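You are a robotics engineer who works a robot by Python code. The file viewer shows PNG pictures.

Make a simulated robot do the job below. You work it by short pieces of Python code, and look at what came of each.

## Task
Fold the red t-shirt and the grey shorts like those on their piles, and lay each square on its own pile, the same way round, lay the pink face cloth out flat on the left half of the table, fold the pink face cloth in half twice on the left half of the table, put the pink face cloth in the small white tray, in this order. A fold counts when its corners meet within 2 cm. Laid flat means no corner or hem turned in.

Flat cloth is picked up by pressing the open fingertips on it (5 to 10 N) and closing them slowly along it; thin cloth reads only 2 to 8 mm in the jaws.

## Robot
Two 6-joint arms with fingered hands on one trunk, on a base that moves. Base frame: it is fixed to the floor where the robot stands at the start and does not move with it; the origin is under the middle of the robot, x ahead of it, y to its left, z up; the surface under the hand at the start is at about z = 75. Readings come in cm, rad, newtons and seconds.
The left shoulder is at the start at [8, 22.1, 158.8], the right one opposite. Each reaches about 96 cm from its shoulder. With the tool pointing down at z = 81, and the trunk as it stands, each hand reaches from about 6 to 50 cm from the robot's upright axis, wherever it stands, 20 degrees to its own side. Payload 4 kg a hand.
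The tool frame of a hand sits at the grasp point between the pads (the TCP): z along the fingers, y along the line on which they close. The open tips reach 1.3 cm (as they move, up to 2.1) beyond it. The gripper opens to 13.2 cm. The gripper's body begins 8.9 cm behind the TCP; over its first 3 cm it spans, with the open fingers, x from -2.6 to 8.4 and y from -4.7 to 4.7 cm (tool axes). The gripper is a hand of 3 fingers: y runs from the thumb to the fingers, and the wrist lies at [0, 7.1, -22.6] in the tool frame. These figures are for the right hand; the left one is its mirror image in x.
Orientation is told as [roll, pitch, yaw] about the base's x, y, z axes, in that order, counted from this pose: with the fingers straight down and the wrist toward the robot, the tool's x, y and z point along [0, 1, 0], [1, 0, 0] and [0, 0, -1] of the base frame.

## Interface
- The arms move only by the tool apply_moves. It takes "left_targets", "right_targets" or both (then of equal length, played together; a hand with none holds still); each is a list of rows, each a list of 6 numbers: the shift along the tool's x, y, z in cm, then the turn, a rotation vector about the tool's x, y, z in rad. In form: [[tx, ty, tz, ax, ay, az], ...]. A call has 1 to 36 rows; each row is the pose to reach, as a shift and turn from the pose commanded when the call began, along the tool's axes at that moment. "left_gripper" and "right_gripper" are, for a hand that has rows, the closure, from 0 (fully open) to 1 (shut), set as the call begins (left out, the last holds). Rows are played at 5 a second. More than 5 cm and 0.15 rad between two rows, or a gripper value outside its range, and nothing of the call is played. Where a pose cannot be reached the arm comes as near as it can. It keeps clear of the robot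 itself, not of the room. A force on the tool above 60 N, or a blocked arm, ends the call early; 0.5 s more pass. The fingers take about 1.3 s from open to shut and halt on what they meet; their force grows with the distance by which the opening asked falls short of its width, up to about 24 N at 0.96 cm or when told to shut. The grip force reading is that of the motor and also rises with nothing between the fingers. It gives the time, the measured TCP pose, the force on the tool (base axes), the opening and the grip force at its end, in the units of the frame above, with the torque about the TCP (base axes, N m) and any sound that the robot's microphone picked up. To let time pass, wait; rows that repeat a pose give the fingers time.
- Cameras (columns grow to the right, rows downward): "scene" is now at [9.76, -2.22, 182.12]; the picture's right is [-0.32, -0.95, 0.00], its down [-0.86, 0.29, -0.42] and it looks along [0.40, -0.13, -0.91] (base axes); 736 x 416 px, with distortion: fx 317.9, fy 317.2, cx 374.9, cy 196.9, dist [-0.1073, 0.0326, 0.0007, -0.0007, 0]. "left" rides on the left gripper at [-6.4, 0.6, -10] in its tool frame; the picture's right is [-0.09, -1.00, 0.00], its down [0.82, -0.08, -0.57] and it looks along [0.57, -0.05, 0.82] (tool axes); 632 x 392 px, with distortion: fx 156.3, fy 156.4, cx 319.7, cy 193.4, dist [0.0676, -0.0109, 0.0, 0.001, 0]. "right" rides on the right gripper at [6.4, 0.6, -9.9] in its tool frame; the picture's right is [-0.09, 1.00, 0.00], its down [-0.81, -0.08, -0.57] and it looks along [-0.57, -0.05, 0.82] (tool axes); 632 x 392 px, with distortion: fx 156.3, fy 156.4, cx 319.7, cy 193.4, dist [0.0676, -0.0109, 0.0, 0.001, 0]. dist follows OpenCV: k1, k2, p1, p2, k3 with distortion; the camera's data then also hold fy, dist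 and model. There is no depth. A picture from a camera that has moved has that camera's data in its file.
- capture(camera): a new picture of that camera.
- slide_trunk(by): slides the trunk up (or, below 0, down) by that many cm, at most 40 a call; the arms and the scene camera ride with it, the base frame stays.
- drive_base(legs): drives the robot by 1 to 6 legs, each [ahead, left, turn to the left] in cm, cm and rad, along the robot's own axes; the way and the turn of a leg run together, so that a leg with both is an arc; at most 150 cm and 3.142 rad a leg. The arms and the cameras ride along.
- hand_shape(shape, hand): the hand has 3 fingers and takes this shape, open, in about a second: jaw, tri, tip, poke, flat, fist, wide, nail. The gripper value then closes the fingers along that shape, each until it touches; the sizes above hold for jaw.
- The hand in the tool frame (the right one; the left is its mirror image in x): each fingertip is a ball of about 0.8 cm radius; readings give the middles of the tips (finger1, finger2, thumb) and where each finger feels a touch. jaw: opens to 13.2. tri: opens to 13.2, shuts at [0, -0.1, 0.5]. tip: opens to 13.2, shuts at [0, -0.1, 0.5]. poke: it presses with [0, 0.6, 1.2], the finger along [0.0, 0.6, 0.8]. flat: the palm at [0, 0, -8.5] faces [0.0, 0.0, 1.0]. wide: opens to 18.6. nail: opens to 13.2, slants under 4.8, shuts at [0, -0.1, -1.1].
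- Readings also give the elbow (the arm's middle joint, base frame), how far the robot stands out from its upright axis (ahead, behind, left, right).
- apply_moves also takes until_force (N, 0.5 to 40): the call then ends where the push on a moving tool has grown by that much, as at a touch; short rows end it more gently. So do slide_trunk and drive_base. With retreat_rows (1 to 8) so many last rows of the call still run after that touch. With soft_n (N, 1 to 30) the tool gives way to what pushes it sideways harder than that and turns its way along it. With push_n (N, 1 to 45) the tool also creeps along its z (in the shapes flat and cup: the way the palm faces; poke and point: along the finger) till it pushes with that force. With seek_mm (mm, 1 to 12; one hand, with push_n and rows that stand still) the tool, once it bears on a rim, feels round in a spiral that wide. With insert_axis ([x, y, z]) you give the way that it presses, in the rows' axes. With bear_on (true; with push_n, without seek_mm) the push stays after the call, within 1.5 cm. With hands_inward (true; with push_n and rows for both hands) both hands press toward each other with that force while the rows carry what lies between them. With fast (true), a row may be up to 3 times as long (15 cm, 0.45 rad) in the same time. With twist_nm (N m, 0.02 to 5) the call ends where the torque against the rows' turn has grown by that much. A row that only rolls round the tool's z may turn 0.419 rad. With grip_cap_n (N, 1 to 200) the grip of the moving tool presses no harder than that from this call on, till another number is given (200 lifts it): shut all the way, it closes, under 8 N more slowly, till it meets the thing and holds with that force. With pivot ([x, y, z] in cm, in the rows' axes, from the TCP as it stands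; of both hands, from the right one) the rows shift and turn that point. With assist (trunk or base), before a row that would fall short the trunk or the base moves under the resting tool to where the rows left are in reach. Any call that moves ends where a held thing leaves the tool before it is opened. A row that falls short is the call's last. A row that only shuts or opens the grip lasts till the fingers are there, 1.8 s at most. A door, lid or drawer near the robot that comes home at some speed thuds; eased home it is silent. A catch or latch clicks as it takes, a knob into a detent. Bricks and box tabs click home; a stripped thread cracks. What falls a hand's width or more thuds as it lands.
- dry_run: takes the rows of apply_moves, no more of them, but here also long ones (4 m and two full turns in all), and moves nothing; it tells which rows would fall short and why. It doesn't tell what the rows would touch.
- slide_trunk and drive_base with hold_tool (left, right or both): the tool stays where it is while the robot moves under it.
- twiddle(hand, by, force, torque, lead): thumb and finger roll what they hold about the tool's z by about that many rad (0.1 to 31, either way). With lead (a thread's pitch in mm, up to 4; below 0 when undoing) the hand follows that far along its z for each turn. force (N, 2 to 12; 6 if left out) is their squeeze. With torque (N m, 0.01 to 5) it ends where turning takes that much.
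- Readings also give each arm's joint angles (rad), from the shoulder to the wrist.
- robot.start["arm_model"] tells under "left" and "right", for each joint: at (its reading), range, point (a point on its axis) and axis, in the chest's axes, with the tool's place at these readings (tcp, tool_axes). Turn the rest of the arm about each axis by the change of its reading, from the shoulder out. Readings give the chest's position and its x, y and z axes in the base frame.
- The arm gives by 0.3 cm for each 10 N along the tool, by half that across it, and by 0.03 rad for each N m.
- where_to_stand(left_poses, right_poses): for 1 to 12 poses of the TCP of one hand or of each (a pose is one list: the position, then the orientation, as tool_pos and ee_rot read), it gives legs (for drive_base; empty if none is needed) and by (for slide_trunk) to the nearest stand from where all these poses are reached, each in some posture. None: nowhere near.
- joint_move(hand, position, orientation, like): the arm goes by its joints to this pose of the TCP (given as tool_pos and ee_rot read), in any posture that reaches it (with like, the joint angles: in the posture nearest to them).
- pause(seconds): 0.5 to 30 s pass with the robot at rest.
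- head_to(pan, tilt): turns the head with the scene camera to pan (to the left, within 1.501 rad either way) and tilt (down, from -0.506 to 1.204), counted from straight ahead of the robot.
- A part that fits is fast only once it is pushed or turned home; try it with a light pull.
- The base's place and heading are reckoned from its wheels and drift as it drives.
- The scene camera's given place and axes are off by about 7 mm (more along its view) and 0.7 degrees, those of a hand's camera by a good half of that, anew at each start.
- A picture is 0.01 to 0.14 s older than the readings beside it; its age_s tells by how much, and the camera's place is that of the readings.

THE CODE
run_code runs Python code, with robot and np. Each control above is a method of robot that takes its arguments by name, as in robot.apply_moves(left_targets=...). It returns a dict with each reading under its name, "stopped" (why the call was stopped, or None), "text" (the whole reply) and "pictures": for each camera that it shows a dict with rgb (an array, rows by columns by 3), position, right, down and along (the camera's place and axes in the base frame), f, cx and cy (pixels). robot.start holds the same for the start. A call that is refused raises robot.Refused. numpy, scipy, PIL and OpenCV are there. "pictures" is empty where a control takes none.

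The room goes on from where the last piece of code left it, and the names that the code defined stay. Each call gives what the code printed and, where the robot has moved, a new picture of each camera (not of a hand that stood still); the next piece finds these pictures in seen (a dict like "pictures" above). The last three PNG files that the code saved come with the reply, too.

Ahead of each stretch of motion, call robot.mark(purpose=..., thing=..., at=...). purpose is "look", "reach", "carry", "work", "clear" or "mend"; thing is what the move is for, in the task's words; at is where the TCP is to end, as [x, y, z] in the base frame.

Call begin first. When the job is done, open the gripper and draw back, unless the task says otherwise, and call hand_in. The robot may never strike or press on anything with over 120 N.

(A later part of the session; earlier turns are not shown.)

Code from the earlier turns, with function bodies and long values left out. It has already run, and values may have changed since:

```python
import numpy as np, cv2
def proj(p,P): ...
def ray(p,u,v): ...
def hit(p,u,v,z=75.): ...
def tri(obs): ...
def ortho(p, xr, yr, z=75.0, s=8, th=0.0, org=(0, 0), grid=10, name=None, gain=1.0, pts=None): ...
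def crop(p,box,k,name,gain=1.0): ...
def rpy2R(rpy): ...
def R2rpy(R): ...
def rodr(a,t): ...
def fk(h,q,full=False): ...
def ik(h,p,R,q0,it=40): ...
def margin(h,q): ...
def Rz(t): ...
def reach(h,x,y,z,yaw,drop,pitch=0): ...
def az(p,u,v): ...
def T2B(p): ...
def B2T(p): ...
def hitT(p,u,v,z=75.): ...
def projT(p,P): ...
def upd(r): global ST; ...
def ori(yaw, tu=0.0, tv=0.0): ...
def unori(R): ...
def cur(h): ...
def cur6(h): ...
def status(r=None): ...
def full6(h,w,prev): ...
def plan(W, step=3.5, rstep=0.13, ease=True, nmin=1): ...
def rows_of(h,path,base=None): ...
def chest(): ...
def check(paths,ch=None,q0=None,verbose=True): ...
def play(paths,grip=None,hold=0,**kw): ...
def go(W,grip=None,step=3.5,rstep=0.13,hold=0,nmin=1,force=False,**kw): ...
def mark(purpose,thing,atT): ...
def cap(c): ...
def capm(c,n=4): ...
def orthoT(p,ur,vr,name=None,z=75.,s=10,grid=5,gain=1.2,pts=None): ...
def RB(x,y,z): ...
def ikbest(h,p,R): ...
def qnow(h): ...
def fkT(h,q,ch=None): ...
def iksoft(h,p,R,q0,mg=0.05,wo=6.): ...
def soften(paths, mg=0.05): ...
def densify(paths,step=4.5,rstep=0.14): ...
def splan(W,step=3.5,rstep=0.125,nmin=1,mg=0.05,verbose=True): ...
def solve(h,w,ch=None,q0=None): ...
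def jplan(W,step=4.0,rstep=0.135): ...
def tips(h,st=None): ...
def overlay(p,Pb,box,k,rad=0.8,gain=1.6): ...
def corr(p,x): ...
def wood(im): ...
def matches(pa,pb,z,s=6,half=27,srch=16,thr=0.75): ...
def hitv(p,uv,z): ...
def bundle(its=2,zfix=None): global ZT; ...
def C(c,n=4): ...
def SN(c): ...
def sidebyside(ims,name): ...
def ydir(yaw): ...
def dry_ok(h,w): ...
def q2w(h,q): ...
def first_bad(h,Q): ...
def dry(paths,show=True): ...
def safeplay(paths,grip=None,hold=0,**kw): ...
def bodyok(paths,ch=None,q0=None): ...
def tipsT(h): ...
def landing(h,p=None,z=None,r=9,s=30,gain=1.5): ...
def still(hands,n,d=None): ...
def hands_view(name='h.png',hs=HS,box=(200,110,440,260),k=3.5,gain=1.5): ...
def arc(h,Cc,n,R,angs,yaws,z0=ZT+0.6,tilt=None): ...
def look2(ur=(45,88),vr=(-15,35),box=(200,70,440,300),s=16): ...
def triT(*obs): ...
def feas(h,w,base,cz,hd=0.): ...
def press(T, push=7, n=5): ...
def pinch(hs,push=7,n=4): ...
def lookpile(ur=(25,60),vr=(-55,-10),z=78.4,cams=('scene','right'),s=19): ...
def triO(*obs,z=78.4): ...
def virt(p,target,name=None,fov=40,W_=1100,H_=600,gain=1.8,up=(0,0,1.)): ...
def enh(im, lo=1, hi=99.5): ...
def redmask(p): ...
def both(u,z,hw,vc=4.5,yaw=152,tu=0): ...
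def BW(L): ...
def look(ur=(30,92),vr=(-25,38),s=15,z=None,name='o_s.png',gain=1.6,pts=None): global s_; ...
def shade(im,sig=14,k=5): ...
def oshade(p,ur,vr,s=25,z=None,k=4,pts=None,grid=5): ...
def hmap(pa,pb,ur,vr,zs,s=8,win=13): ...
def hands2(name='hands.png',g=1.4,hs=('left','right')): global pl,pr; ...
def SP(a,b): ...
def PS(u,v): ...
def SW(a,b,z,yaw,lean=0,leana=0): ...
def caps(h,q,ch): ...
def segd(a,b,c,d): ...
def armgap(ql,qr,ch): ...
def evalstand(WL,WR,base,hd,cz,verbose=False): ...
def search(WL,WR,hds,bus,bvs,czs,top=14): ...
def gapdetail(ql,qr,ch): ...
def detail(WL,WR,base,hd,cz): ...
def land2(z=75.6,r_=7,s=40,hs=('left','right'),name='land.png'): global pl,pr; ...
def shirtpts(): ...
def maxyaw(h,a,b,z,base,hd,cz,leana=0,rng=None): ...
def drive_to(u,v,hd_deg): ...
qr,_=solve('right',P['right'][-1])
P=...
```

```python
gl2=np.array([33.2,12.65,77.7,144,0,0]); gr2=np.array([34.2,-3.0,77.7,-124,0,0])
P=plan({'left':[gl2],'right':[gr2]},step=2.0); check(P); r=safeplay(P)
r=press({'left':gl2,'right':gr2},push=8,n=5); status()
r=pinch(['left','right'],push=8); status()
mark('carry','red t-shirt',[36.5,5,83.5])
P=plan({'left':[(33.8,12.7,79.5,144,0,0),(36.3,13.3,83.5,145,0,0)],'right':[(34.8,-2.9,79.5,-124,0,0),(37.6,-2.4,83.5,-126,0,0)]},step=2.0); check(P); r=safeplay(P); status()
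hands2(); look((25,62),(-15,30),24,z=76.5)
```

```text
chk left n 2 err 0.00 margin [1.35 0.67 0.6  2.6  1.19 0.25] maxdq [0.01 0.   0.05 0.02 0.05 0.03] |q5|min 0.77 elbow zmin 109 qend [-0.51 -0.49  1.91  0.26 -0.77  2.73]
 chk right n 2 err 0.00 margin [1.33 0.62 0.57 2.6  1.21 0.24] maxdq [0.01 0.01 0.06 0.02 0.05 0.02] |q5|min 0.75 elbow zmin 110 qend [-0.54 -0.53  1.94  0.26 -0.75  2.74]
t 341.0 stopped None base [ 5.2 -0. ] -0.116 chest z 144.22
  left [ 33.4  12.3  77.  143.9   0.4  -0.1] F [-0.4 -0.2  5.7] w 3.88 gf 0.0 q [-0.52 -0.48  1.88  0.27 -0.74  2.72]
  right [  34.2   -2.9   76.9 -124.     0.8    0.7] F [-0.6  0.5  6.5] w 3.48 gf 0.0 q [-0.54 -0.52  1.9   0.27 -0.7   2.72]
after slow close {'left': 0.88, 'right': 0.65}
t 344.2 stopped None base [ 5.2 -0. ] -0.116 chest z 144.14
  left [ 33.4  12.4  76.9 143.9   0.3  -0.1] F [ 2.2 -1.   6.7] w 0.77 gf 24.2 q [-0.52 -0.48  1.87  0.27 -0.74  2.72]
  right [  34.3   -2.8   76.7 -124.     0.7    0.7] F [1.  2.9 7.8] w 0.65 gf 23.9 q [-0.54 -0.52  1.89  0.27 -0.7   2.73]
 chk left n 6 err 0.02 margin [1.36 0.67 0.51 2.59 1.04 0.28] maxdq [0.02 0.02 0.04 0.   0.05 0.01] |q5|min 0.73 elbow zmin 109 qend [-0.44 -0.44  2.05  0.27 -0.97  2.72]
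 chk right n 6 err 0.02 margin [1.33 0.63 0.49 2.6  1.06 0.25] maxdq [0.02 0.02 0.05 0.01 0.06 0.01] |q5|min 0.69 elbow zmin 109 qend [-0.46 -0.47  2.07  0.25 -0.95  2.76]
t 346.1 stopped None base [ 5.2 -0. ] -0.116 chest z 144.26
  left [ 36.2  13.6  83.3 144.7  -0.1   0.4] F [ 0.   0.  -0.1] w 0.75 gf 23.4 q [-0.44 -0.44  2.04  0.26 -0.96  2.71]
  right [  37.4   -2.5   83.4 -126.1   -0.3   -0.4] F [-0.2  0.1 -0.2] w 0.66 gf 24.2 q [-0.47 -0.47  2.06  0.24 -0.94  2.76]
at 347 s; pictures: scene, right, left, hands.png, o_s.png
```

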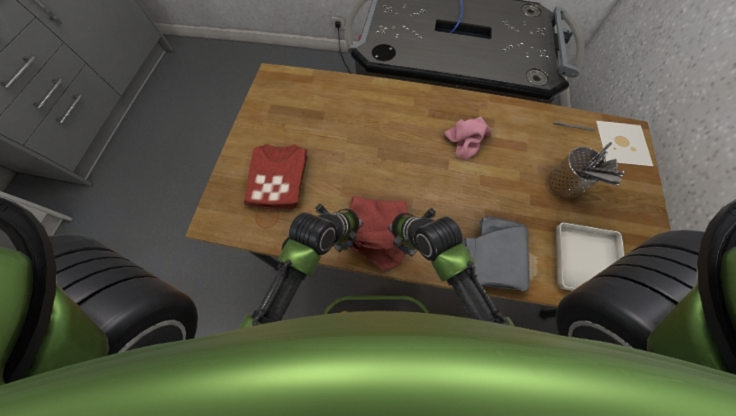

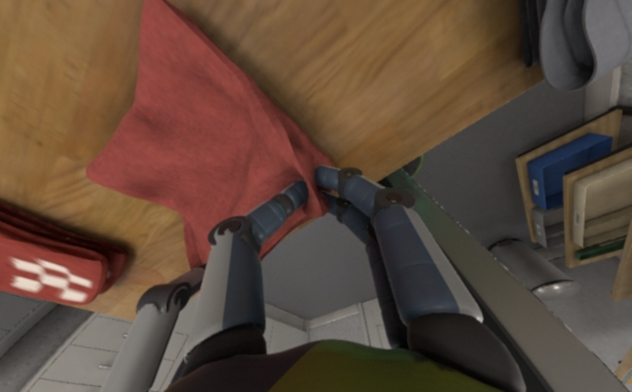

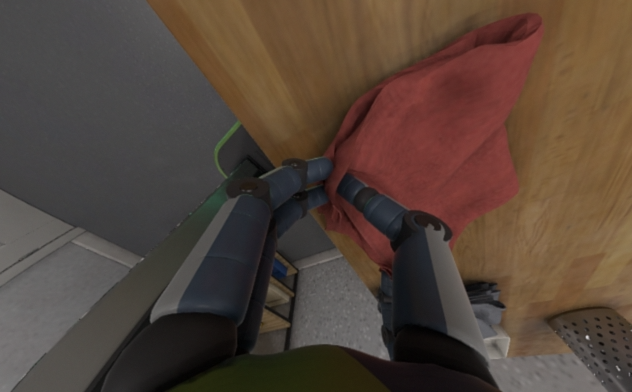

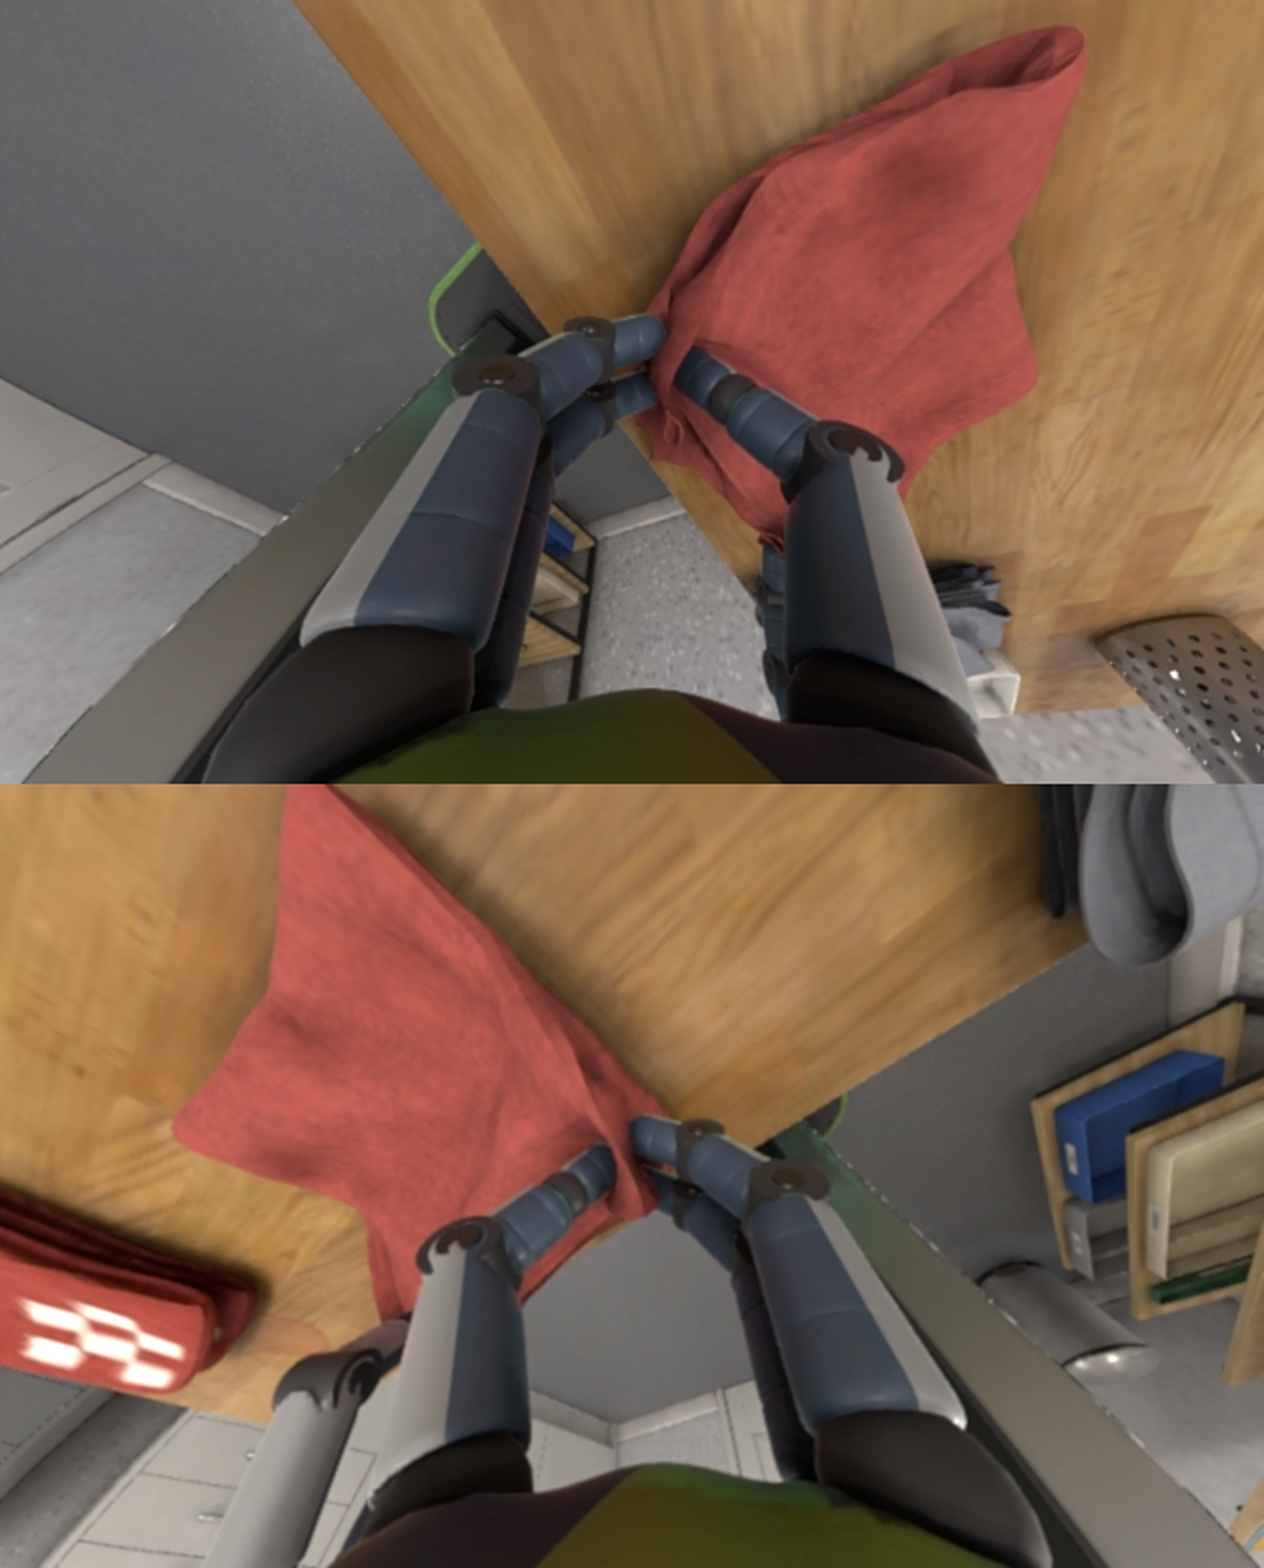

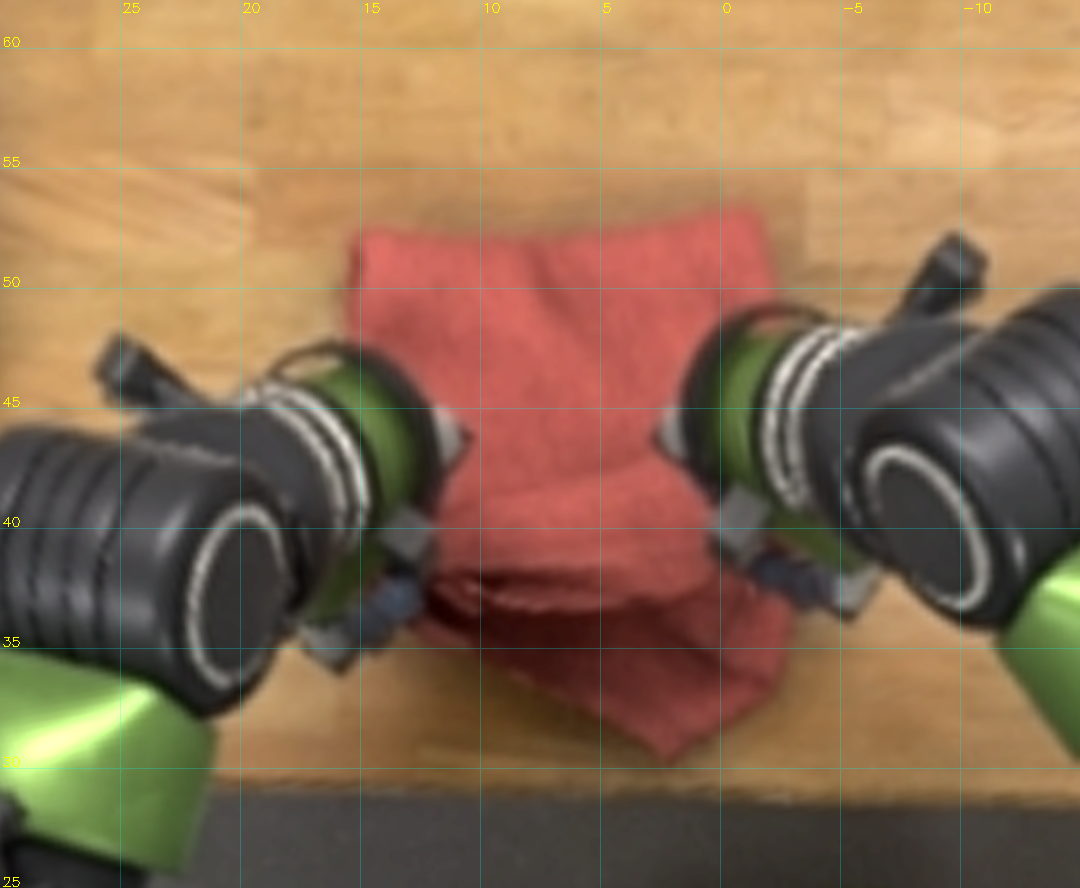

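```python
mark('mend','red t-shirt',[36,-2.5,81])
P=plan({'left':[(33.6,12.5,79.5,144,0,0),(33.3,12.3,77.3,144,0,0)],'right':[(34.8,-2.7,79.5,-124,0,0),(34.7,-2.7,77.6,-122,0,0)]},step=2.2); check(P); r=safeplay(P)
r=upd(robot.apply_moves(**still(['right'],1),right_gripper=0.7))
P=plan({'right':[(35.0,-2.8,80,-118,0,0),(36.5,-2.6,81.5,-110,0,0)]},step=2.2); check(P); r=safeplay(P); status()
land2(z=76.2,hs=('right',),s=55)
hands2(); look((25,62),(-15,30),24,z=76.5)
```

```text
chk left n 5 err 0.01 margin [1.34 0.67 0.53 2.6  1.06 0.25] maxdq [0.03 0.02 0.06 0.01 0.06 0.02] |q5|min 0.76 elbow zmin 109 qend [-0.53 -0.48  1.89  0.25 -0.76  2.75]
 chk right n 5 err 0.01 margin [1.34 0.63 0.5  2.56 1.08 0.23] maxdq [0.03 0.02 0.05 0.04 0.06 0.06] |q5|min 0.77 elbow zmin 109 qend [-0.52 -0.51  1.92  0.3  -0.77  2.67]
 chk right n 4 err 0.02 margin [1.36 0.64 0.55 2.38 0.99 0.36] maxdq [0.06 0.03 0.05 0.09 0.11 0.16] |q5|min 0.76 elbow zmin 109 qend [-0.4  -0.47  2.01  0.48 -1.01  2.34]
t 350.4 stopped None base [ 5.2 -0. ] -0.116 chest z 144.26
  left [ 33.2  12.   77.4 144.2  -0.   -0.5] F [-0.1 -0.   1.3] w 0.75 gf 23.7 q [-0.52 -0.48  1.88  0.26 -0.75  2.74]
  right [  36.3   -2.5   81.6 -110.1    0.    -0.1] F [0.7 0.8 0.1] w 3.78 gf 0.1 q [-0.41 -0.47  2.01  0.47 -1.    2.35]
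at 350 s; pictures: scene, right, left, land.png, hands.png, o_s.png
```

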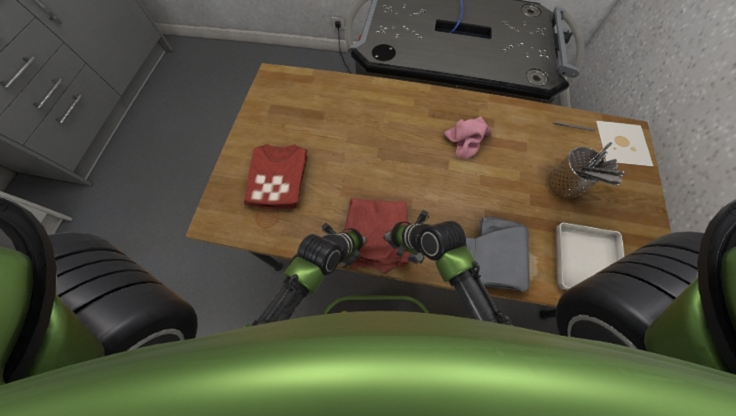

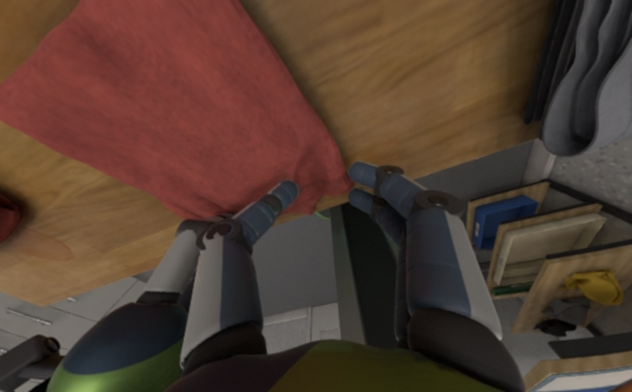

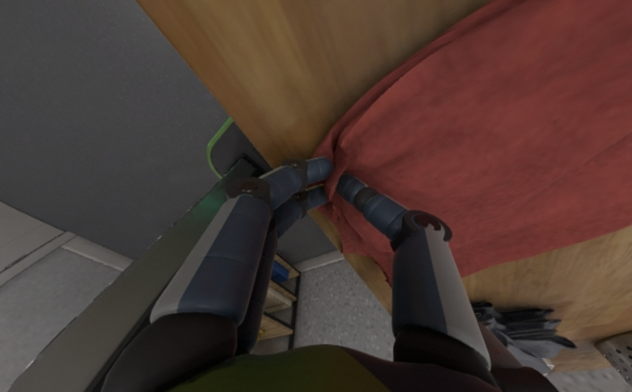

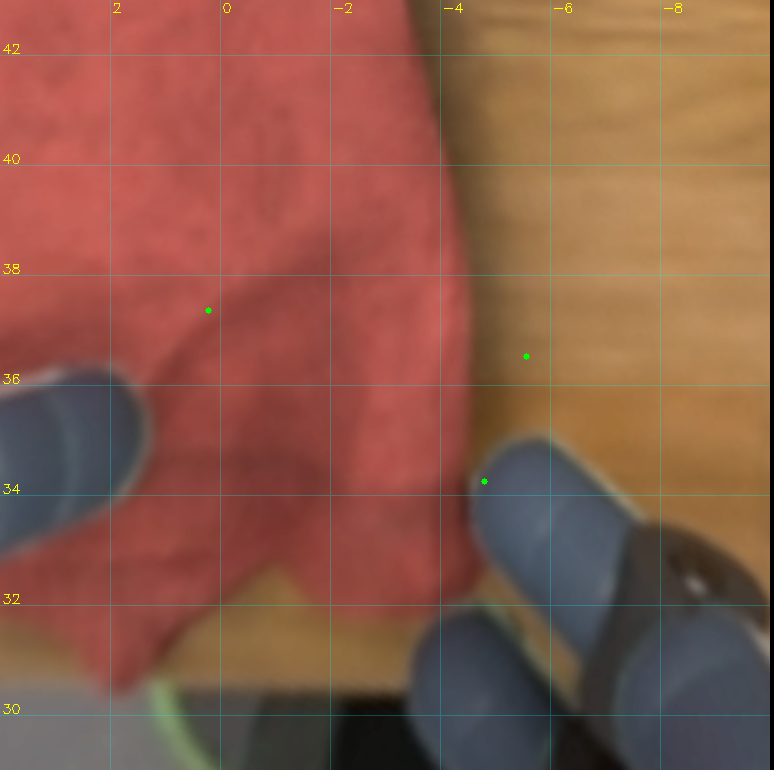

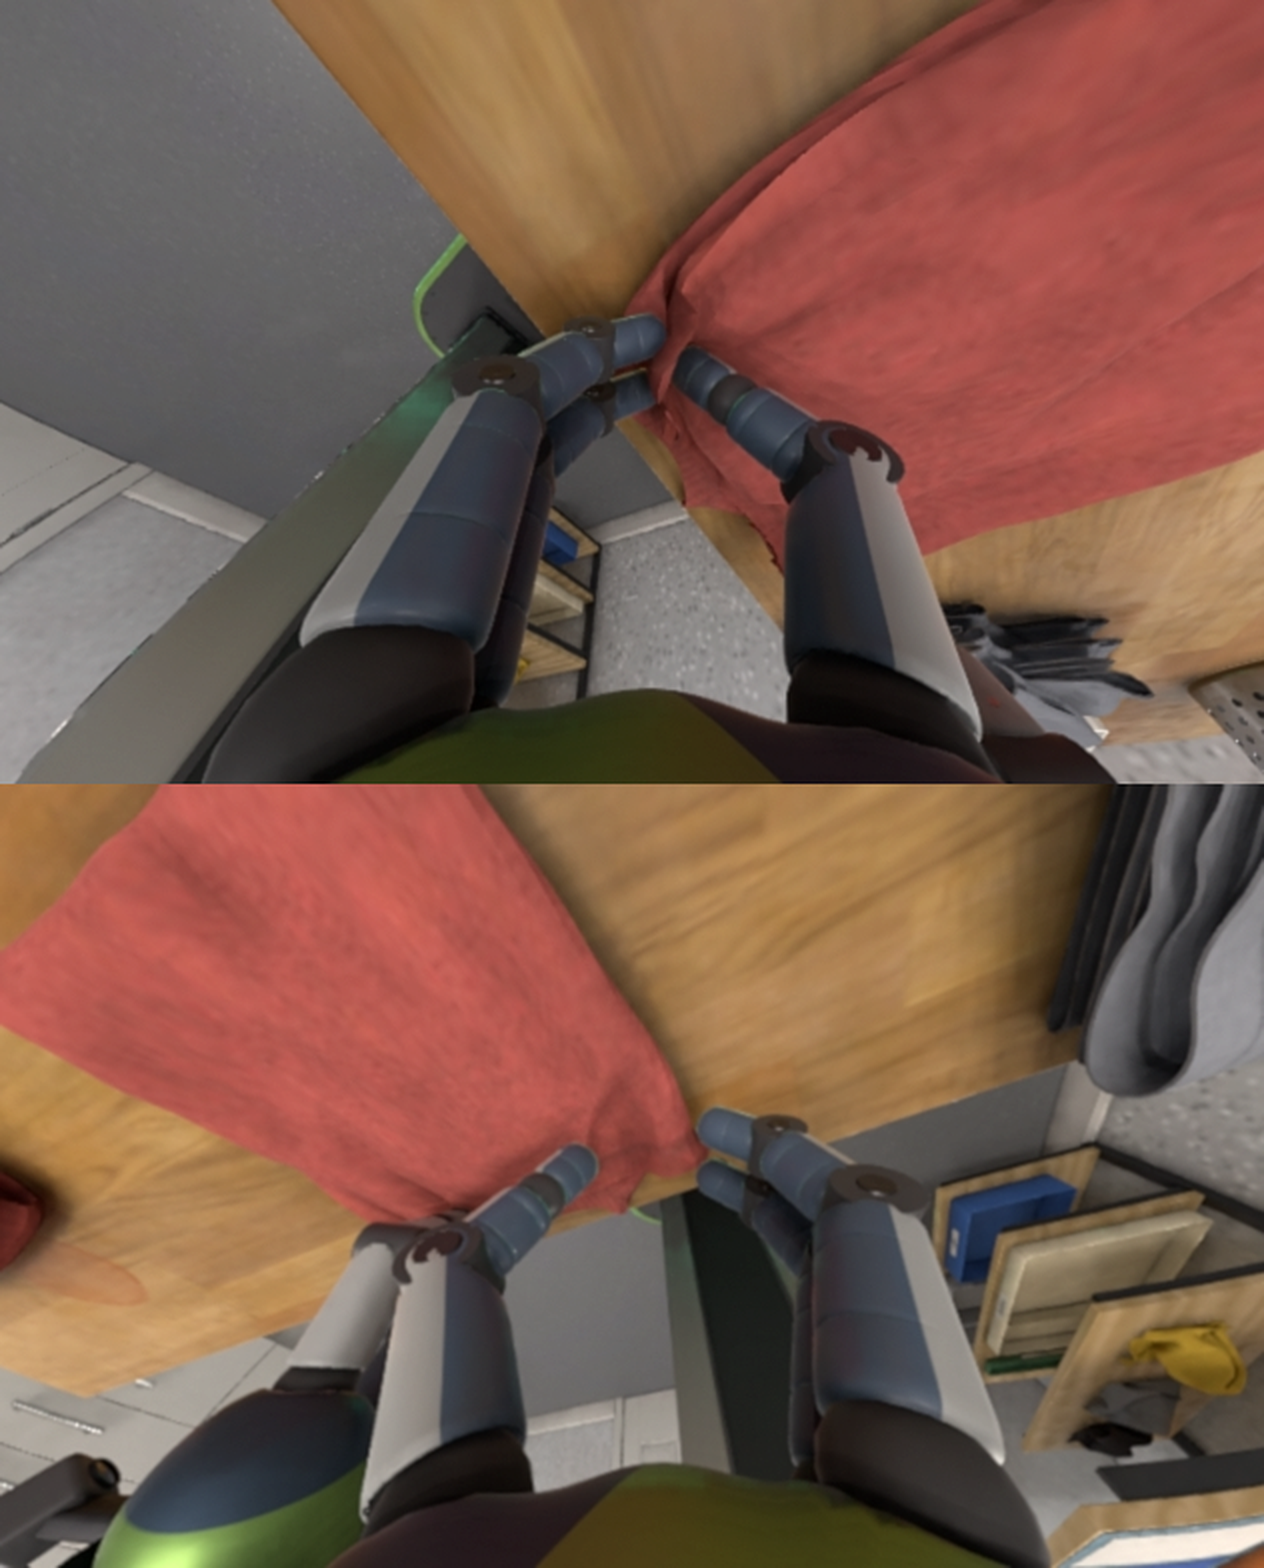

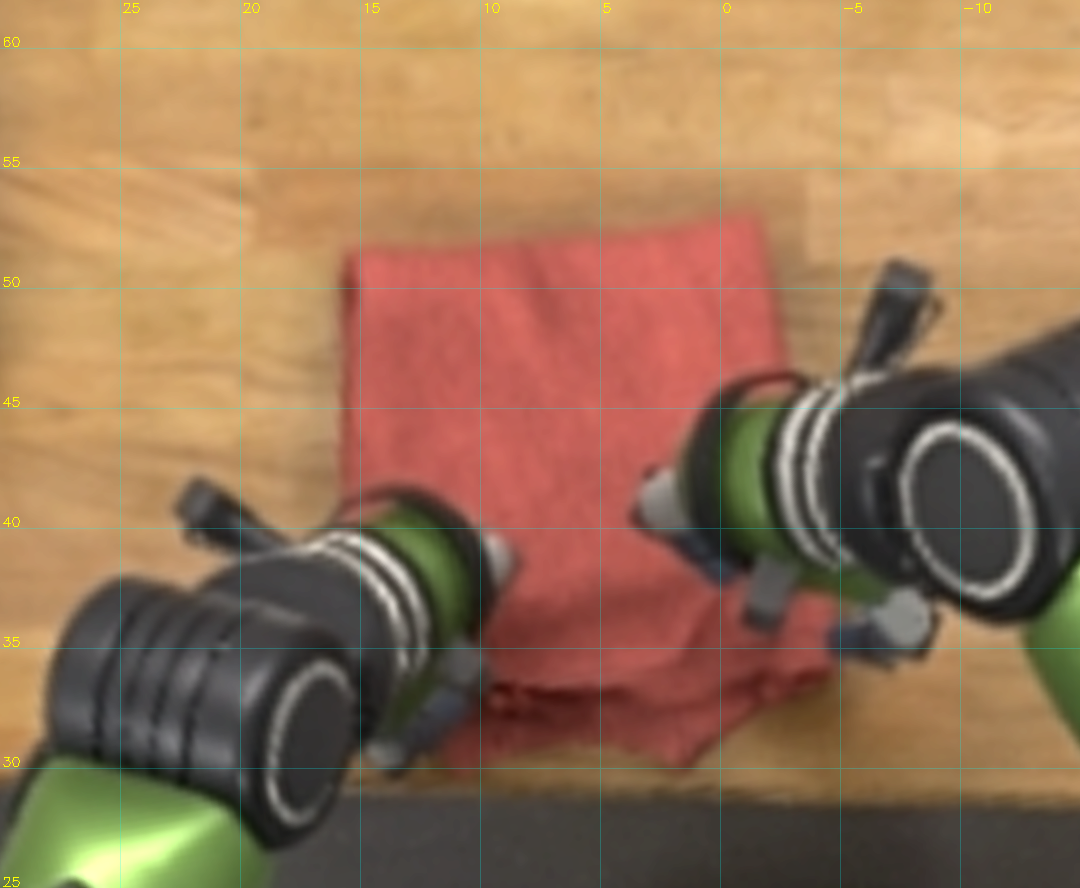

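```python
gr2=np.array([36.3,-1.85,78.0,-110,0,0])
P=plan({'right':[gr2+[0,0,2.5,0,0,0],gr2]},step=1.5); check(P); r=safeplay(P,grip={'right':0.57})
r=press({'right':gr2},push=9,n=5); status()
r=pinch(['right'],push=9,n=5); status()
mark('carry','red t-shirt',[37.5,5,83.5])
P=plan({'left':[(33.8,12.5,79.5,144,0,0),(36.0,13.0,83.5,145,0,0)],'right':[(36.7,-1.8,79.5,-112,0,0),(39.0,-1.6,83.5,-118,0,0)]},step=2.0); check(P); r=safeplay(P); status()
hands2(); look((25,62),(-15,30),24,z=76.5)
```

```text
chk right n 4 err 0.00 margin [1.43 0.69 0.57 2.37 1.01 0.64] maxdq [0.01 0.01 0.05 0.01 0.04 0.02] |q5|min 0.91 elbow zmin 109 qend [-0.44 -0.45  1.89  0.49 -0.91  2.33]
t 352.9 stopped None base [ 5.2 -0. ] -0.116 chest z 144.2
  left [ 33.2  12.   77.4 144.2  -0.2  -0.2] F [-0.2  0.4  0.8] w 0.75 gf 23.7 q [-0.52 -0.48  1.88  0.26 -0.74  2.74]
  right [  36.3   -1.9   76.9 -110.1    0.3    0.4] F [-0.3 -0.4  5.9] w 5.59 gf 0.0 q [-0.44 -0.44  1.85  0.51 -0.87  2.31]
after slow close {'right': 2.2}
t 355.8 stopped None base [ 5.2 -0. ] -0.116 chest z 144.19
  left [ 33.2  12.   77.4 144.3  -0.2  -0.3] F [0.4 0.1 1.6] w 0.75 gf 24.2 q [-0.52 -0.48  1.88  0.26 -0.75  2.74]
  right [  36.4   -1.7   76.7 -109.8    0.3    0.6] F [0.7 2.  5.6] w 1.31 gf 24.0 q [-0.44 -0.44  1.84  0.52 -0.87  2.29]
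 chk left n 6 err 0.02 margin [1.34 0.67 0.51 2.6  1.05 0.24] maxdq [0.02 0.01 0.04 0.01 0.05 0.01] |q5|min 0.75 elbow zmin 109 qend [-0.46 -0.44  2.05  0.25 -0.96  2.74]
 chk right n 6 err 0.00 margin [1.43 0.71 0.53 2.36 0.98 0.46] maxdq [0.01 0.01 0.05 0.04 0.03 0.06] |q5|min 0.87 elbow zmin 108 qend [-0.41 -0.41  2.04  0.37 -1.02  2.54]
t 357.8 stopped None base [ 5.2 -0. ] -0.116 chest z 144.15
  left [ 36.1  13.1  83.  145.    0.2   0. ] F [-0.2 -1.8 -0.2] w 0.74 gf 23.9 q [-0.45 -0.44  2.04  0.26 -0.93  2.73]
  right [  39.    -1.6   83.3 -117.9   -0.4   -0.2] F [ 0.5  1.  -0.4] w 1.24 gf 24.2 q [-0.42 -0.41  2.03  0.37 -1.02  2.55]
at 358 s; pictures: scene, right, left, hands.png, o_s.png
```

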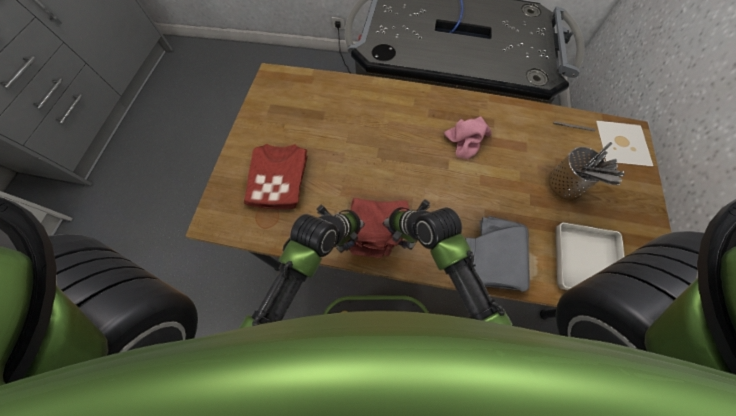

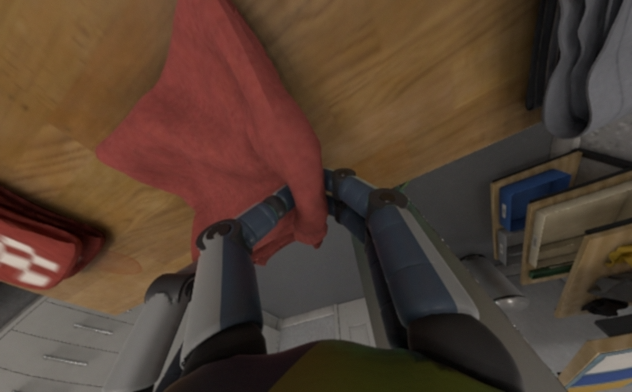

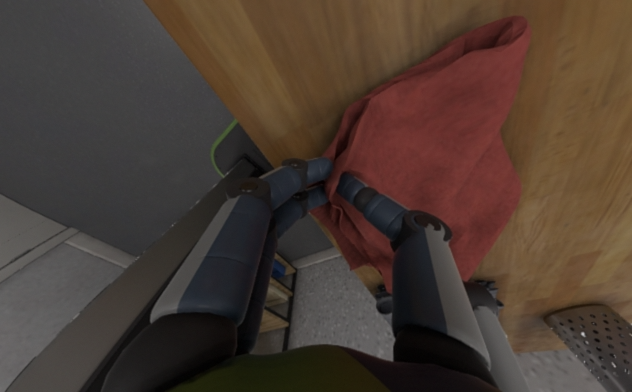

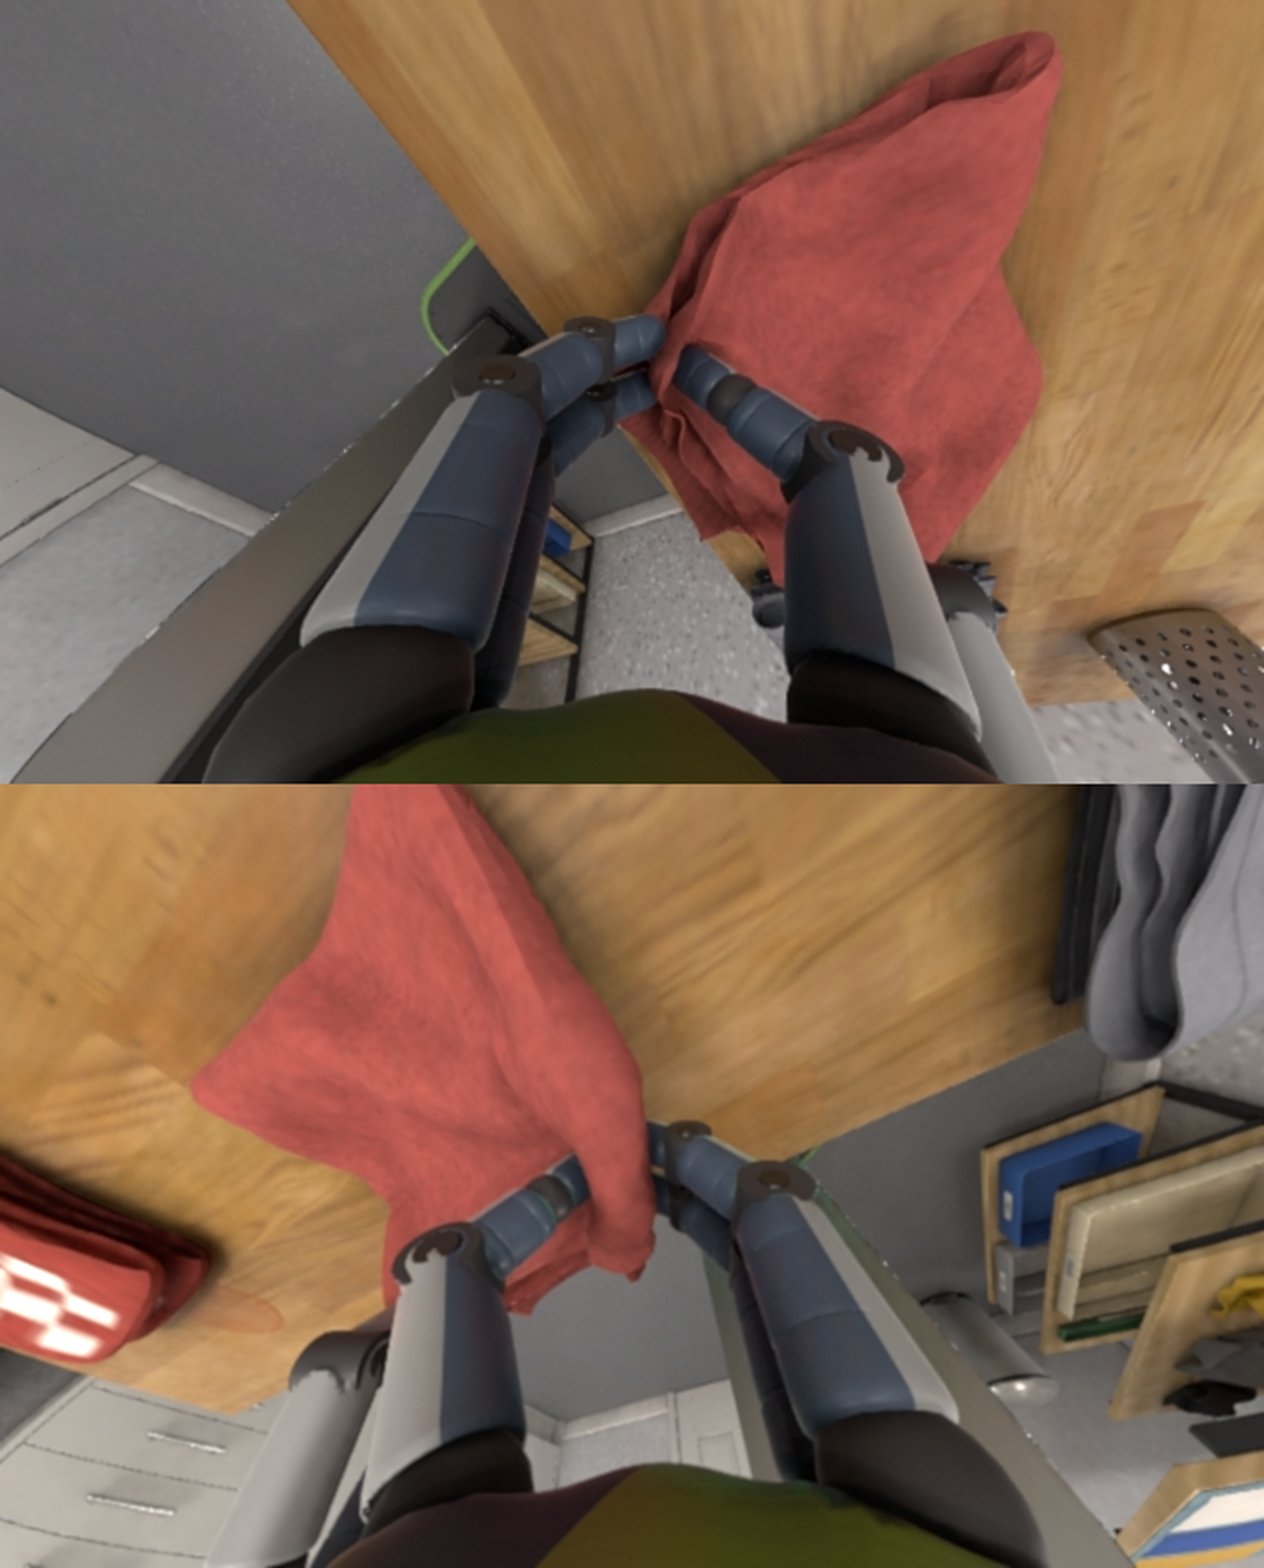

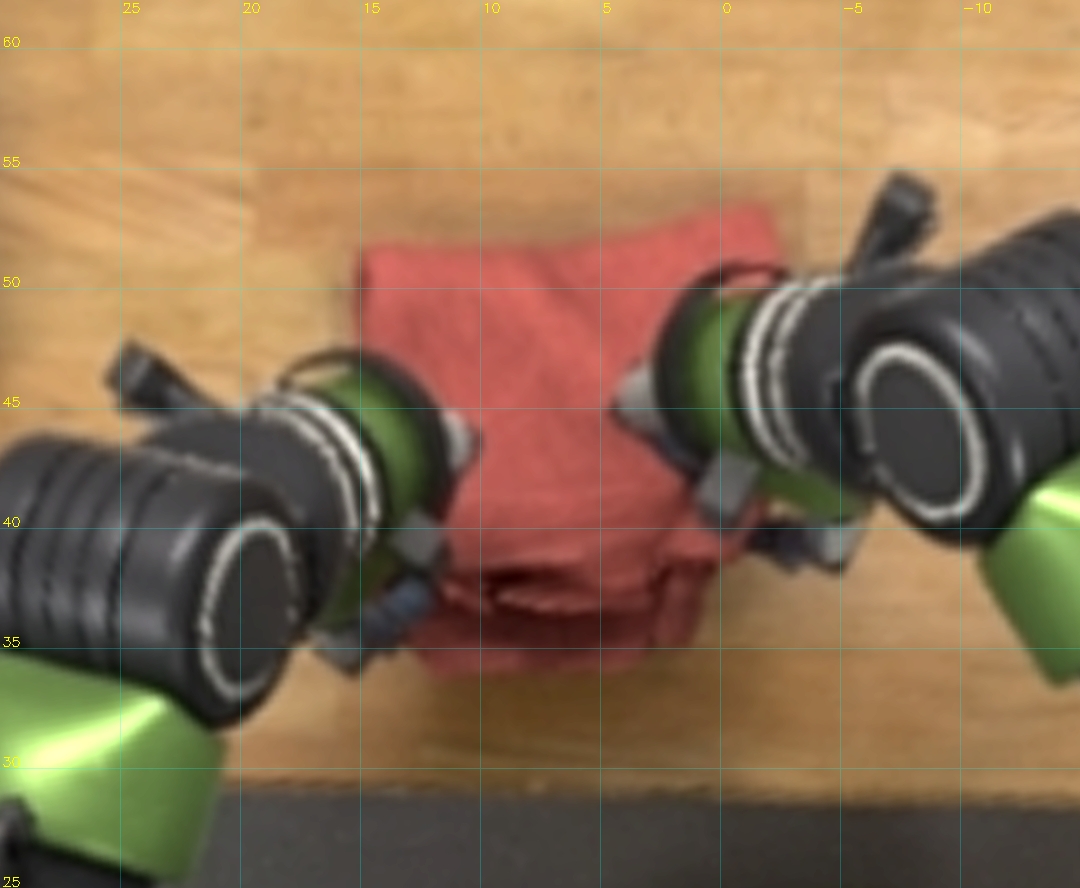

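```python
mark('carry','red t-shirt',[47,7,102])
WL=[(40.5,13.7,90,147,0,0),(44,14.3,96.5,150,0,0),(45.5,14.5,102,152,0,0)]
WR=[(43.3,-0.5,90,-124,0,0),(46.6,0.1,96.5,-128,0,0),(48,0.3,102,-131,0,0)]
detail(WL,WR,(5.2,0),9.75,144.1)
P=plan({'left':WL,'right':WR},step=3.0); check(P); r=safeplay(P); status()
hands2()
s_=C('scene',8); crop(s_,(280,140,480,300),6,'b.png',gain=1.9)
```

```text
left [[-0.39 -0.31  2.16  0.24 -1.19  2.77]
 [-0.36 -0.17  2.24  0.22 -1.4   2.84]
 [-0.35 -0.06  2.31  0.2  -1.57  2.9 ]]
right [[-0.38 -0.3   2.14  0.29 -1.21  2.7 ]
 [-0.36 -0.16  2.23  0.25 -1.41  2.8 ]
 [-0.35 -0.06  2.3   0.22 -1.58  2.88]]
[(4.9, 'body', 'body'), (6.0, 'body', 'thumb')]
[(4.8, 'body', 'body'), (6.0, 'wrist', 'body')]
[(4.8, 'body', 'body'), (6.0, 'wrist', 'body')]
 chk left n 9 err 0.01 margin [1.42 0.73 0.25 2.61 0.43 0.1 ] maxdq [0.02 0.06 0.04 0.01 0.09 0.03] |q5|min 0.93 elbow zmin 106 qend [-0.35 -0.07  2.31  0.2  -1.57  2.9 ]
 chk right n 9 err 0.01 margin [1.46 0.76 0.26 2.51 0.43 0.12] maxdq [0.01 0.05 0.04 0.03 0.08 0.05] |q5|min 1.02 elbow zmin 107 qend [-0.35 -0.06  2.3   0.21 -1.58  2.88]
t 360.0 stopped None base [ 5.2 -0. ] -0.116 chest z 144.22
  left [ 45.6  14.4 102.2 151.8  -0.3  -0.1] F [ 0.2 -0.9 -0.1] w 0.75 gf 23.8 q [-0.35 -0.07  2.31  0.2  -1.57  2.9 ]
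  right [  48.3    0.2  102.  -131.     0.    -0.1] F [ 0.   1.3 -0.2] w 1.15 gf 23.7 q [-0.35 -0.06  2.3   0.21 -1.57  2.88]
at 360 s; pictures: scene, right, left, hands.png, b.png
```

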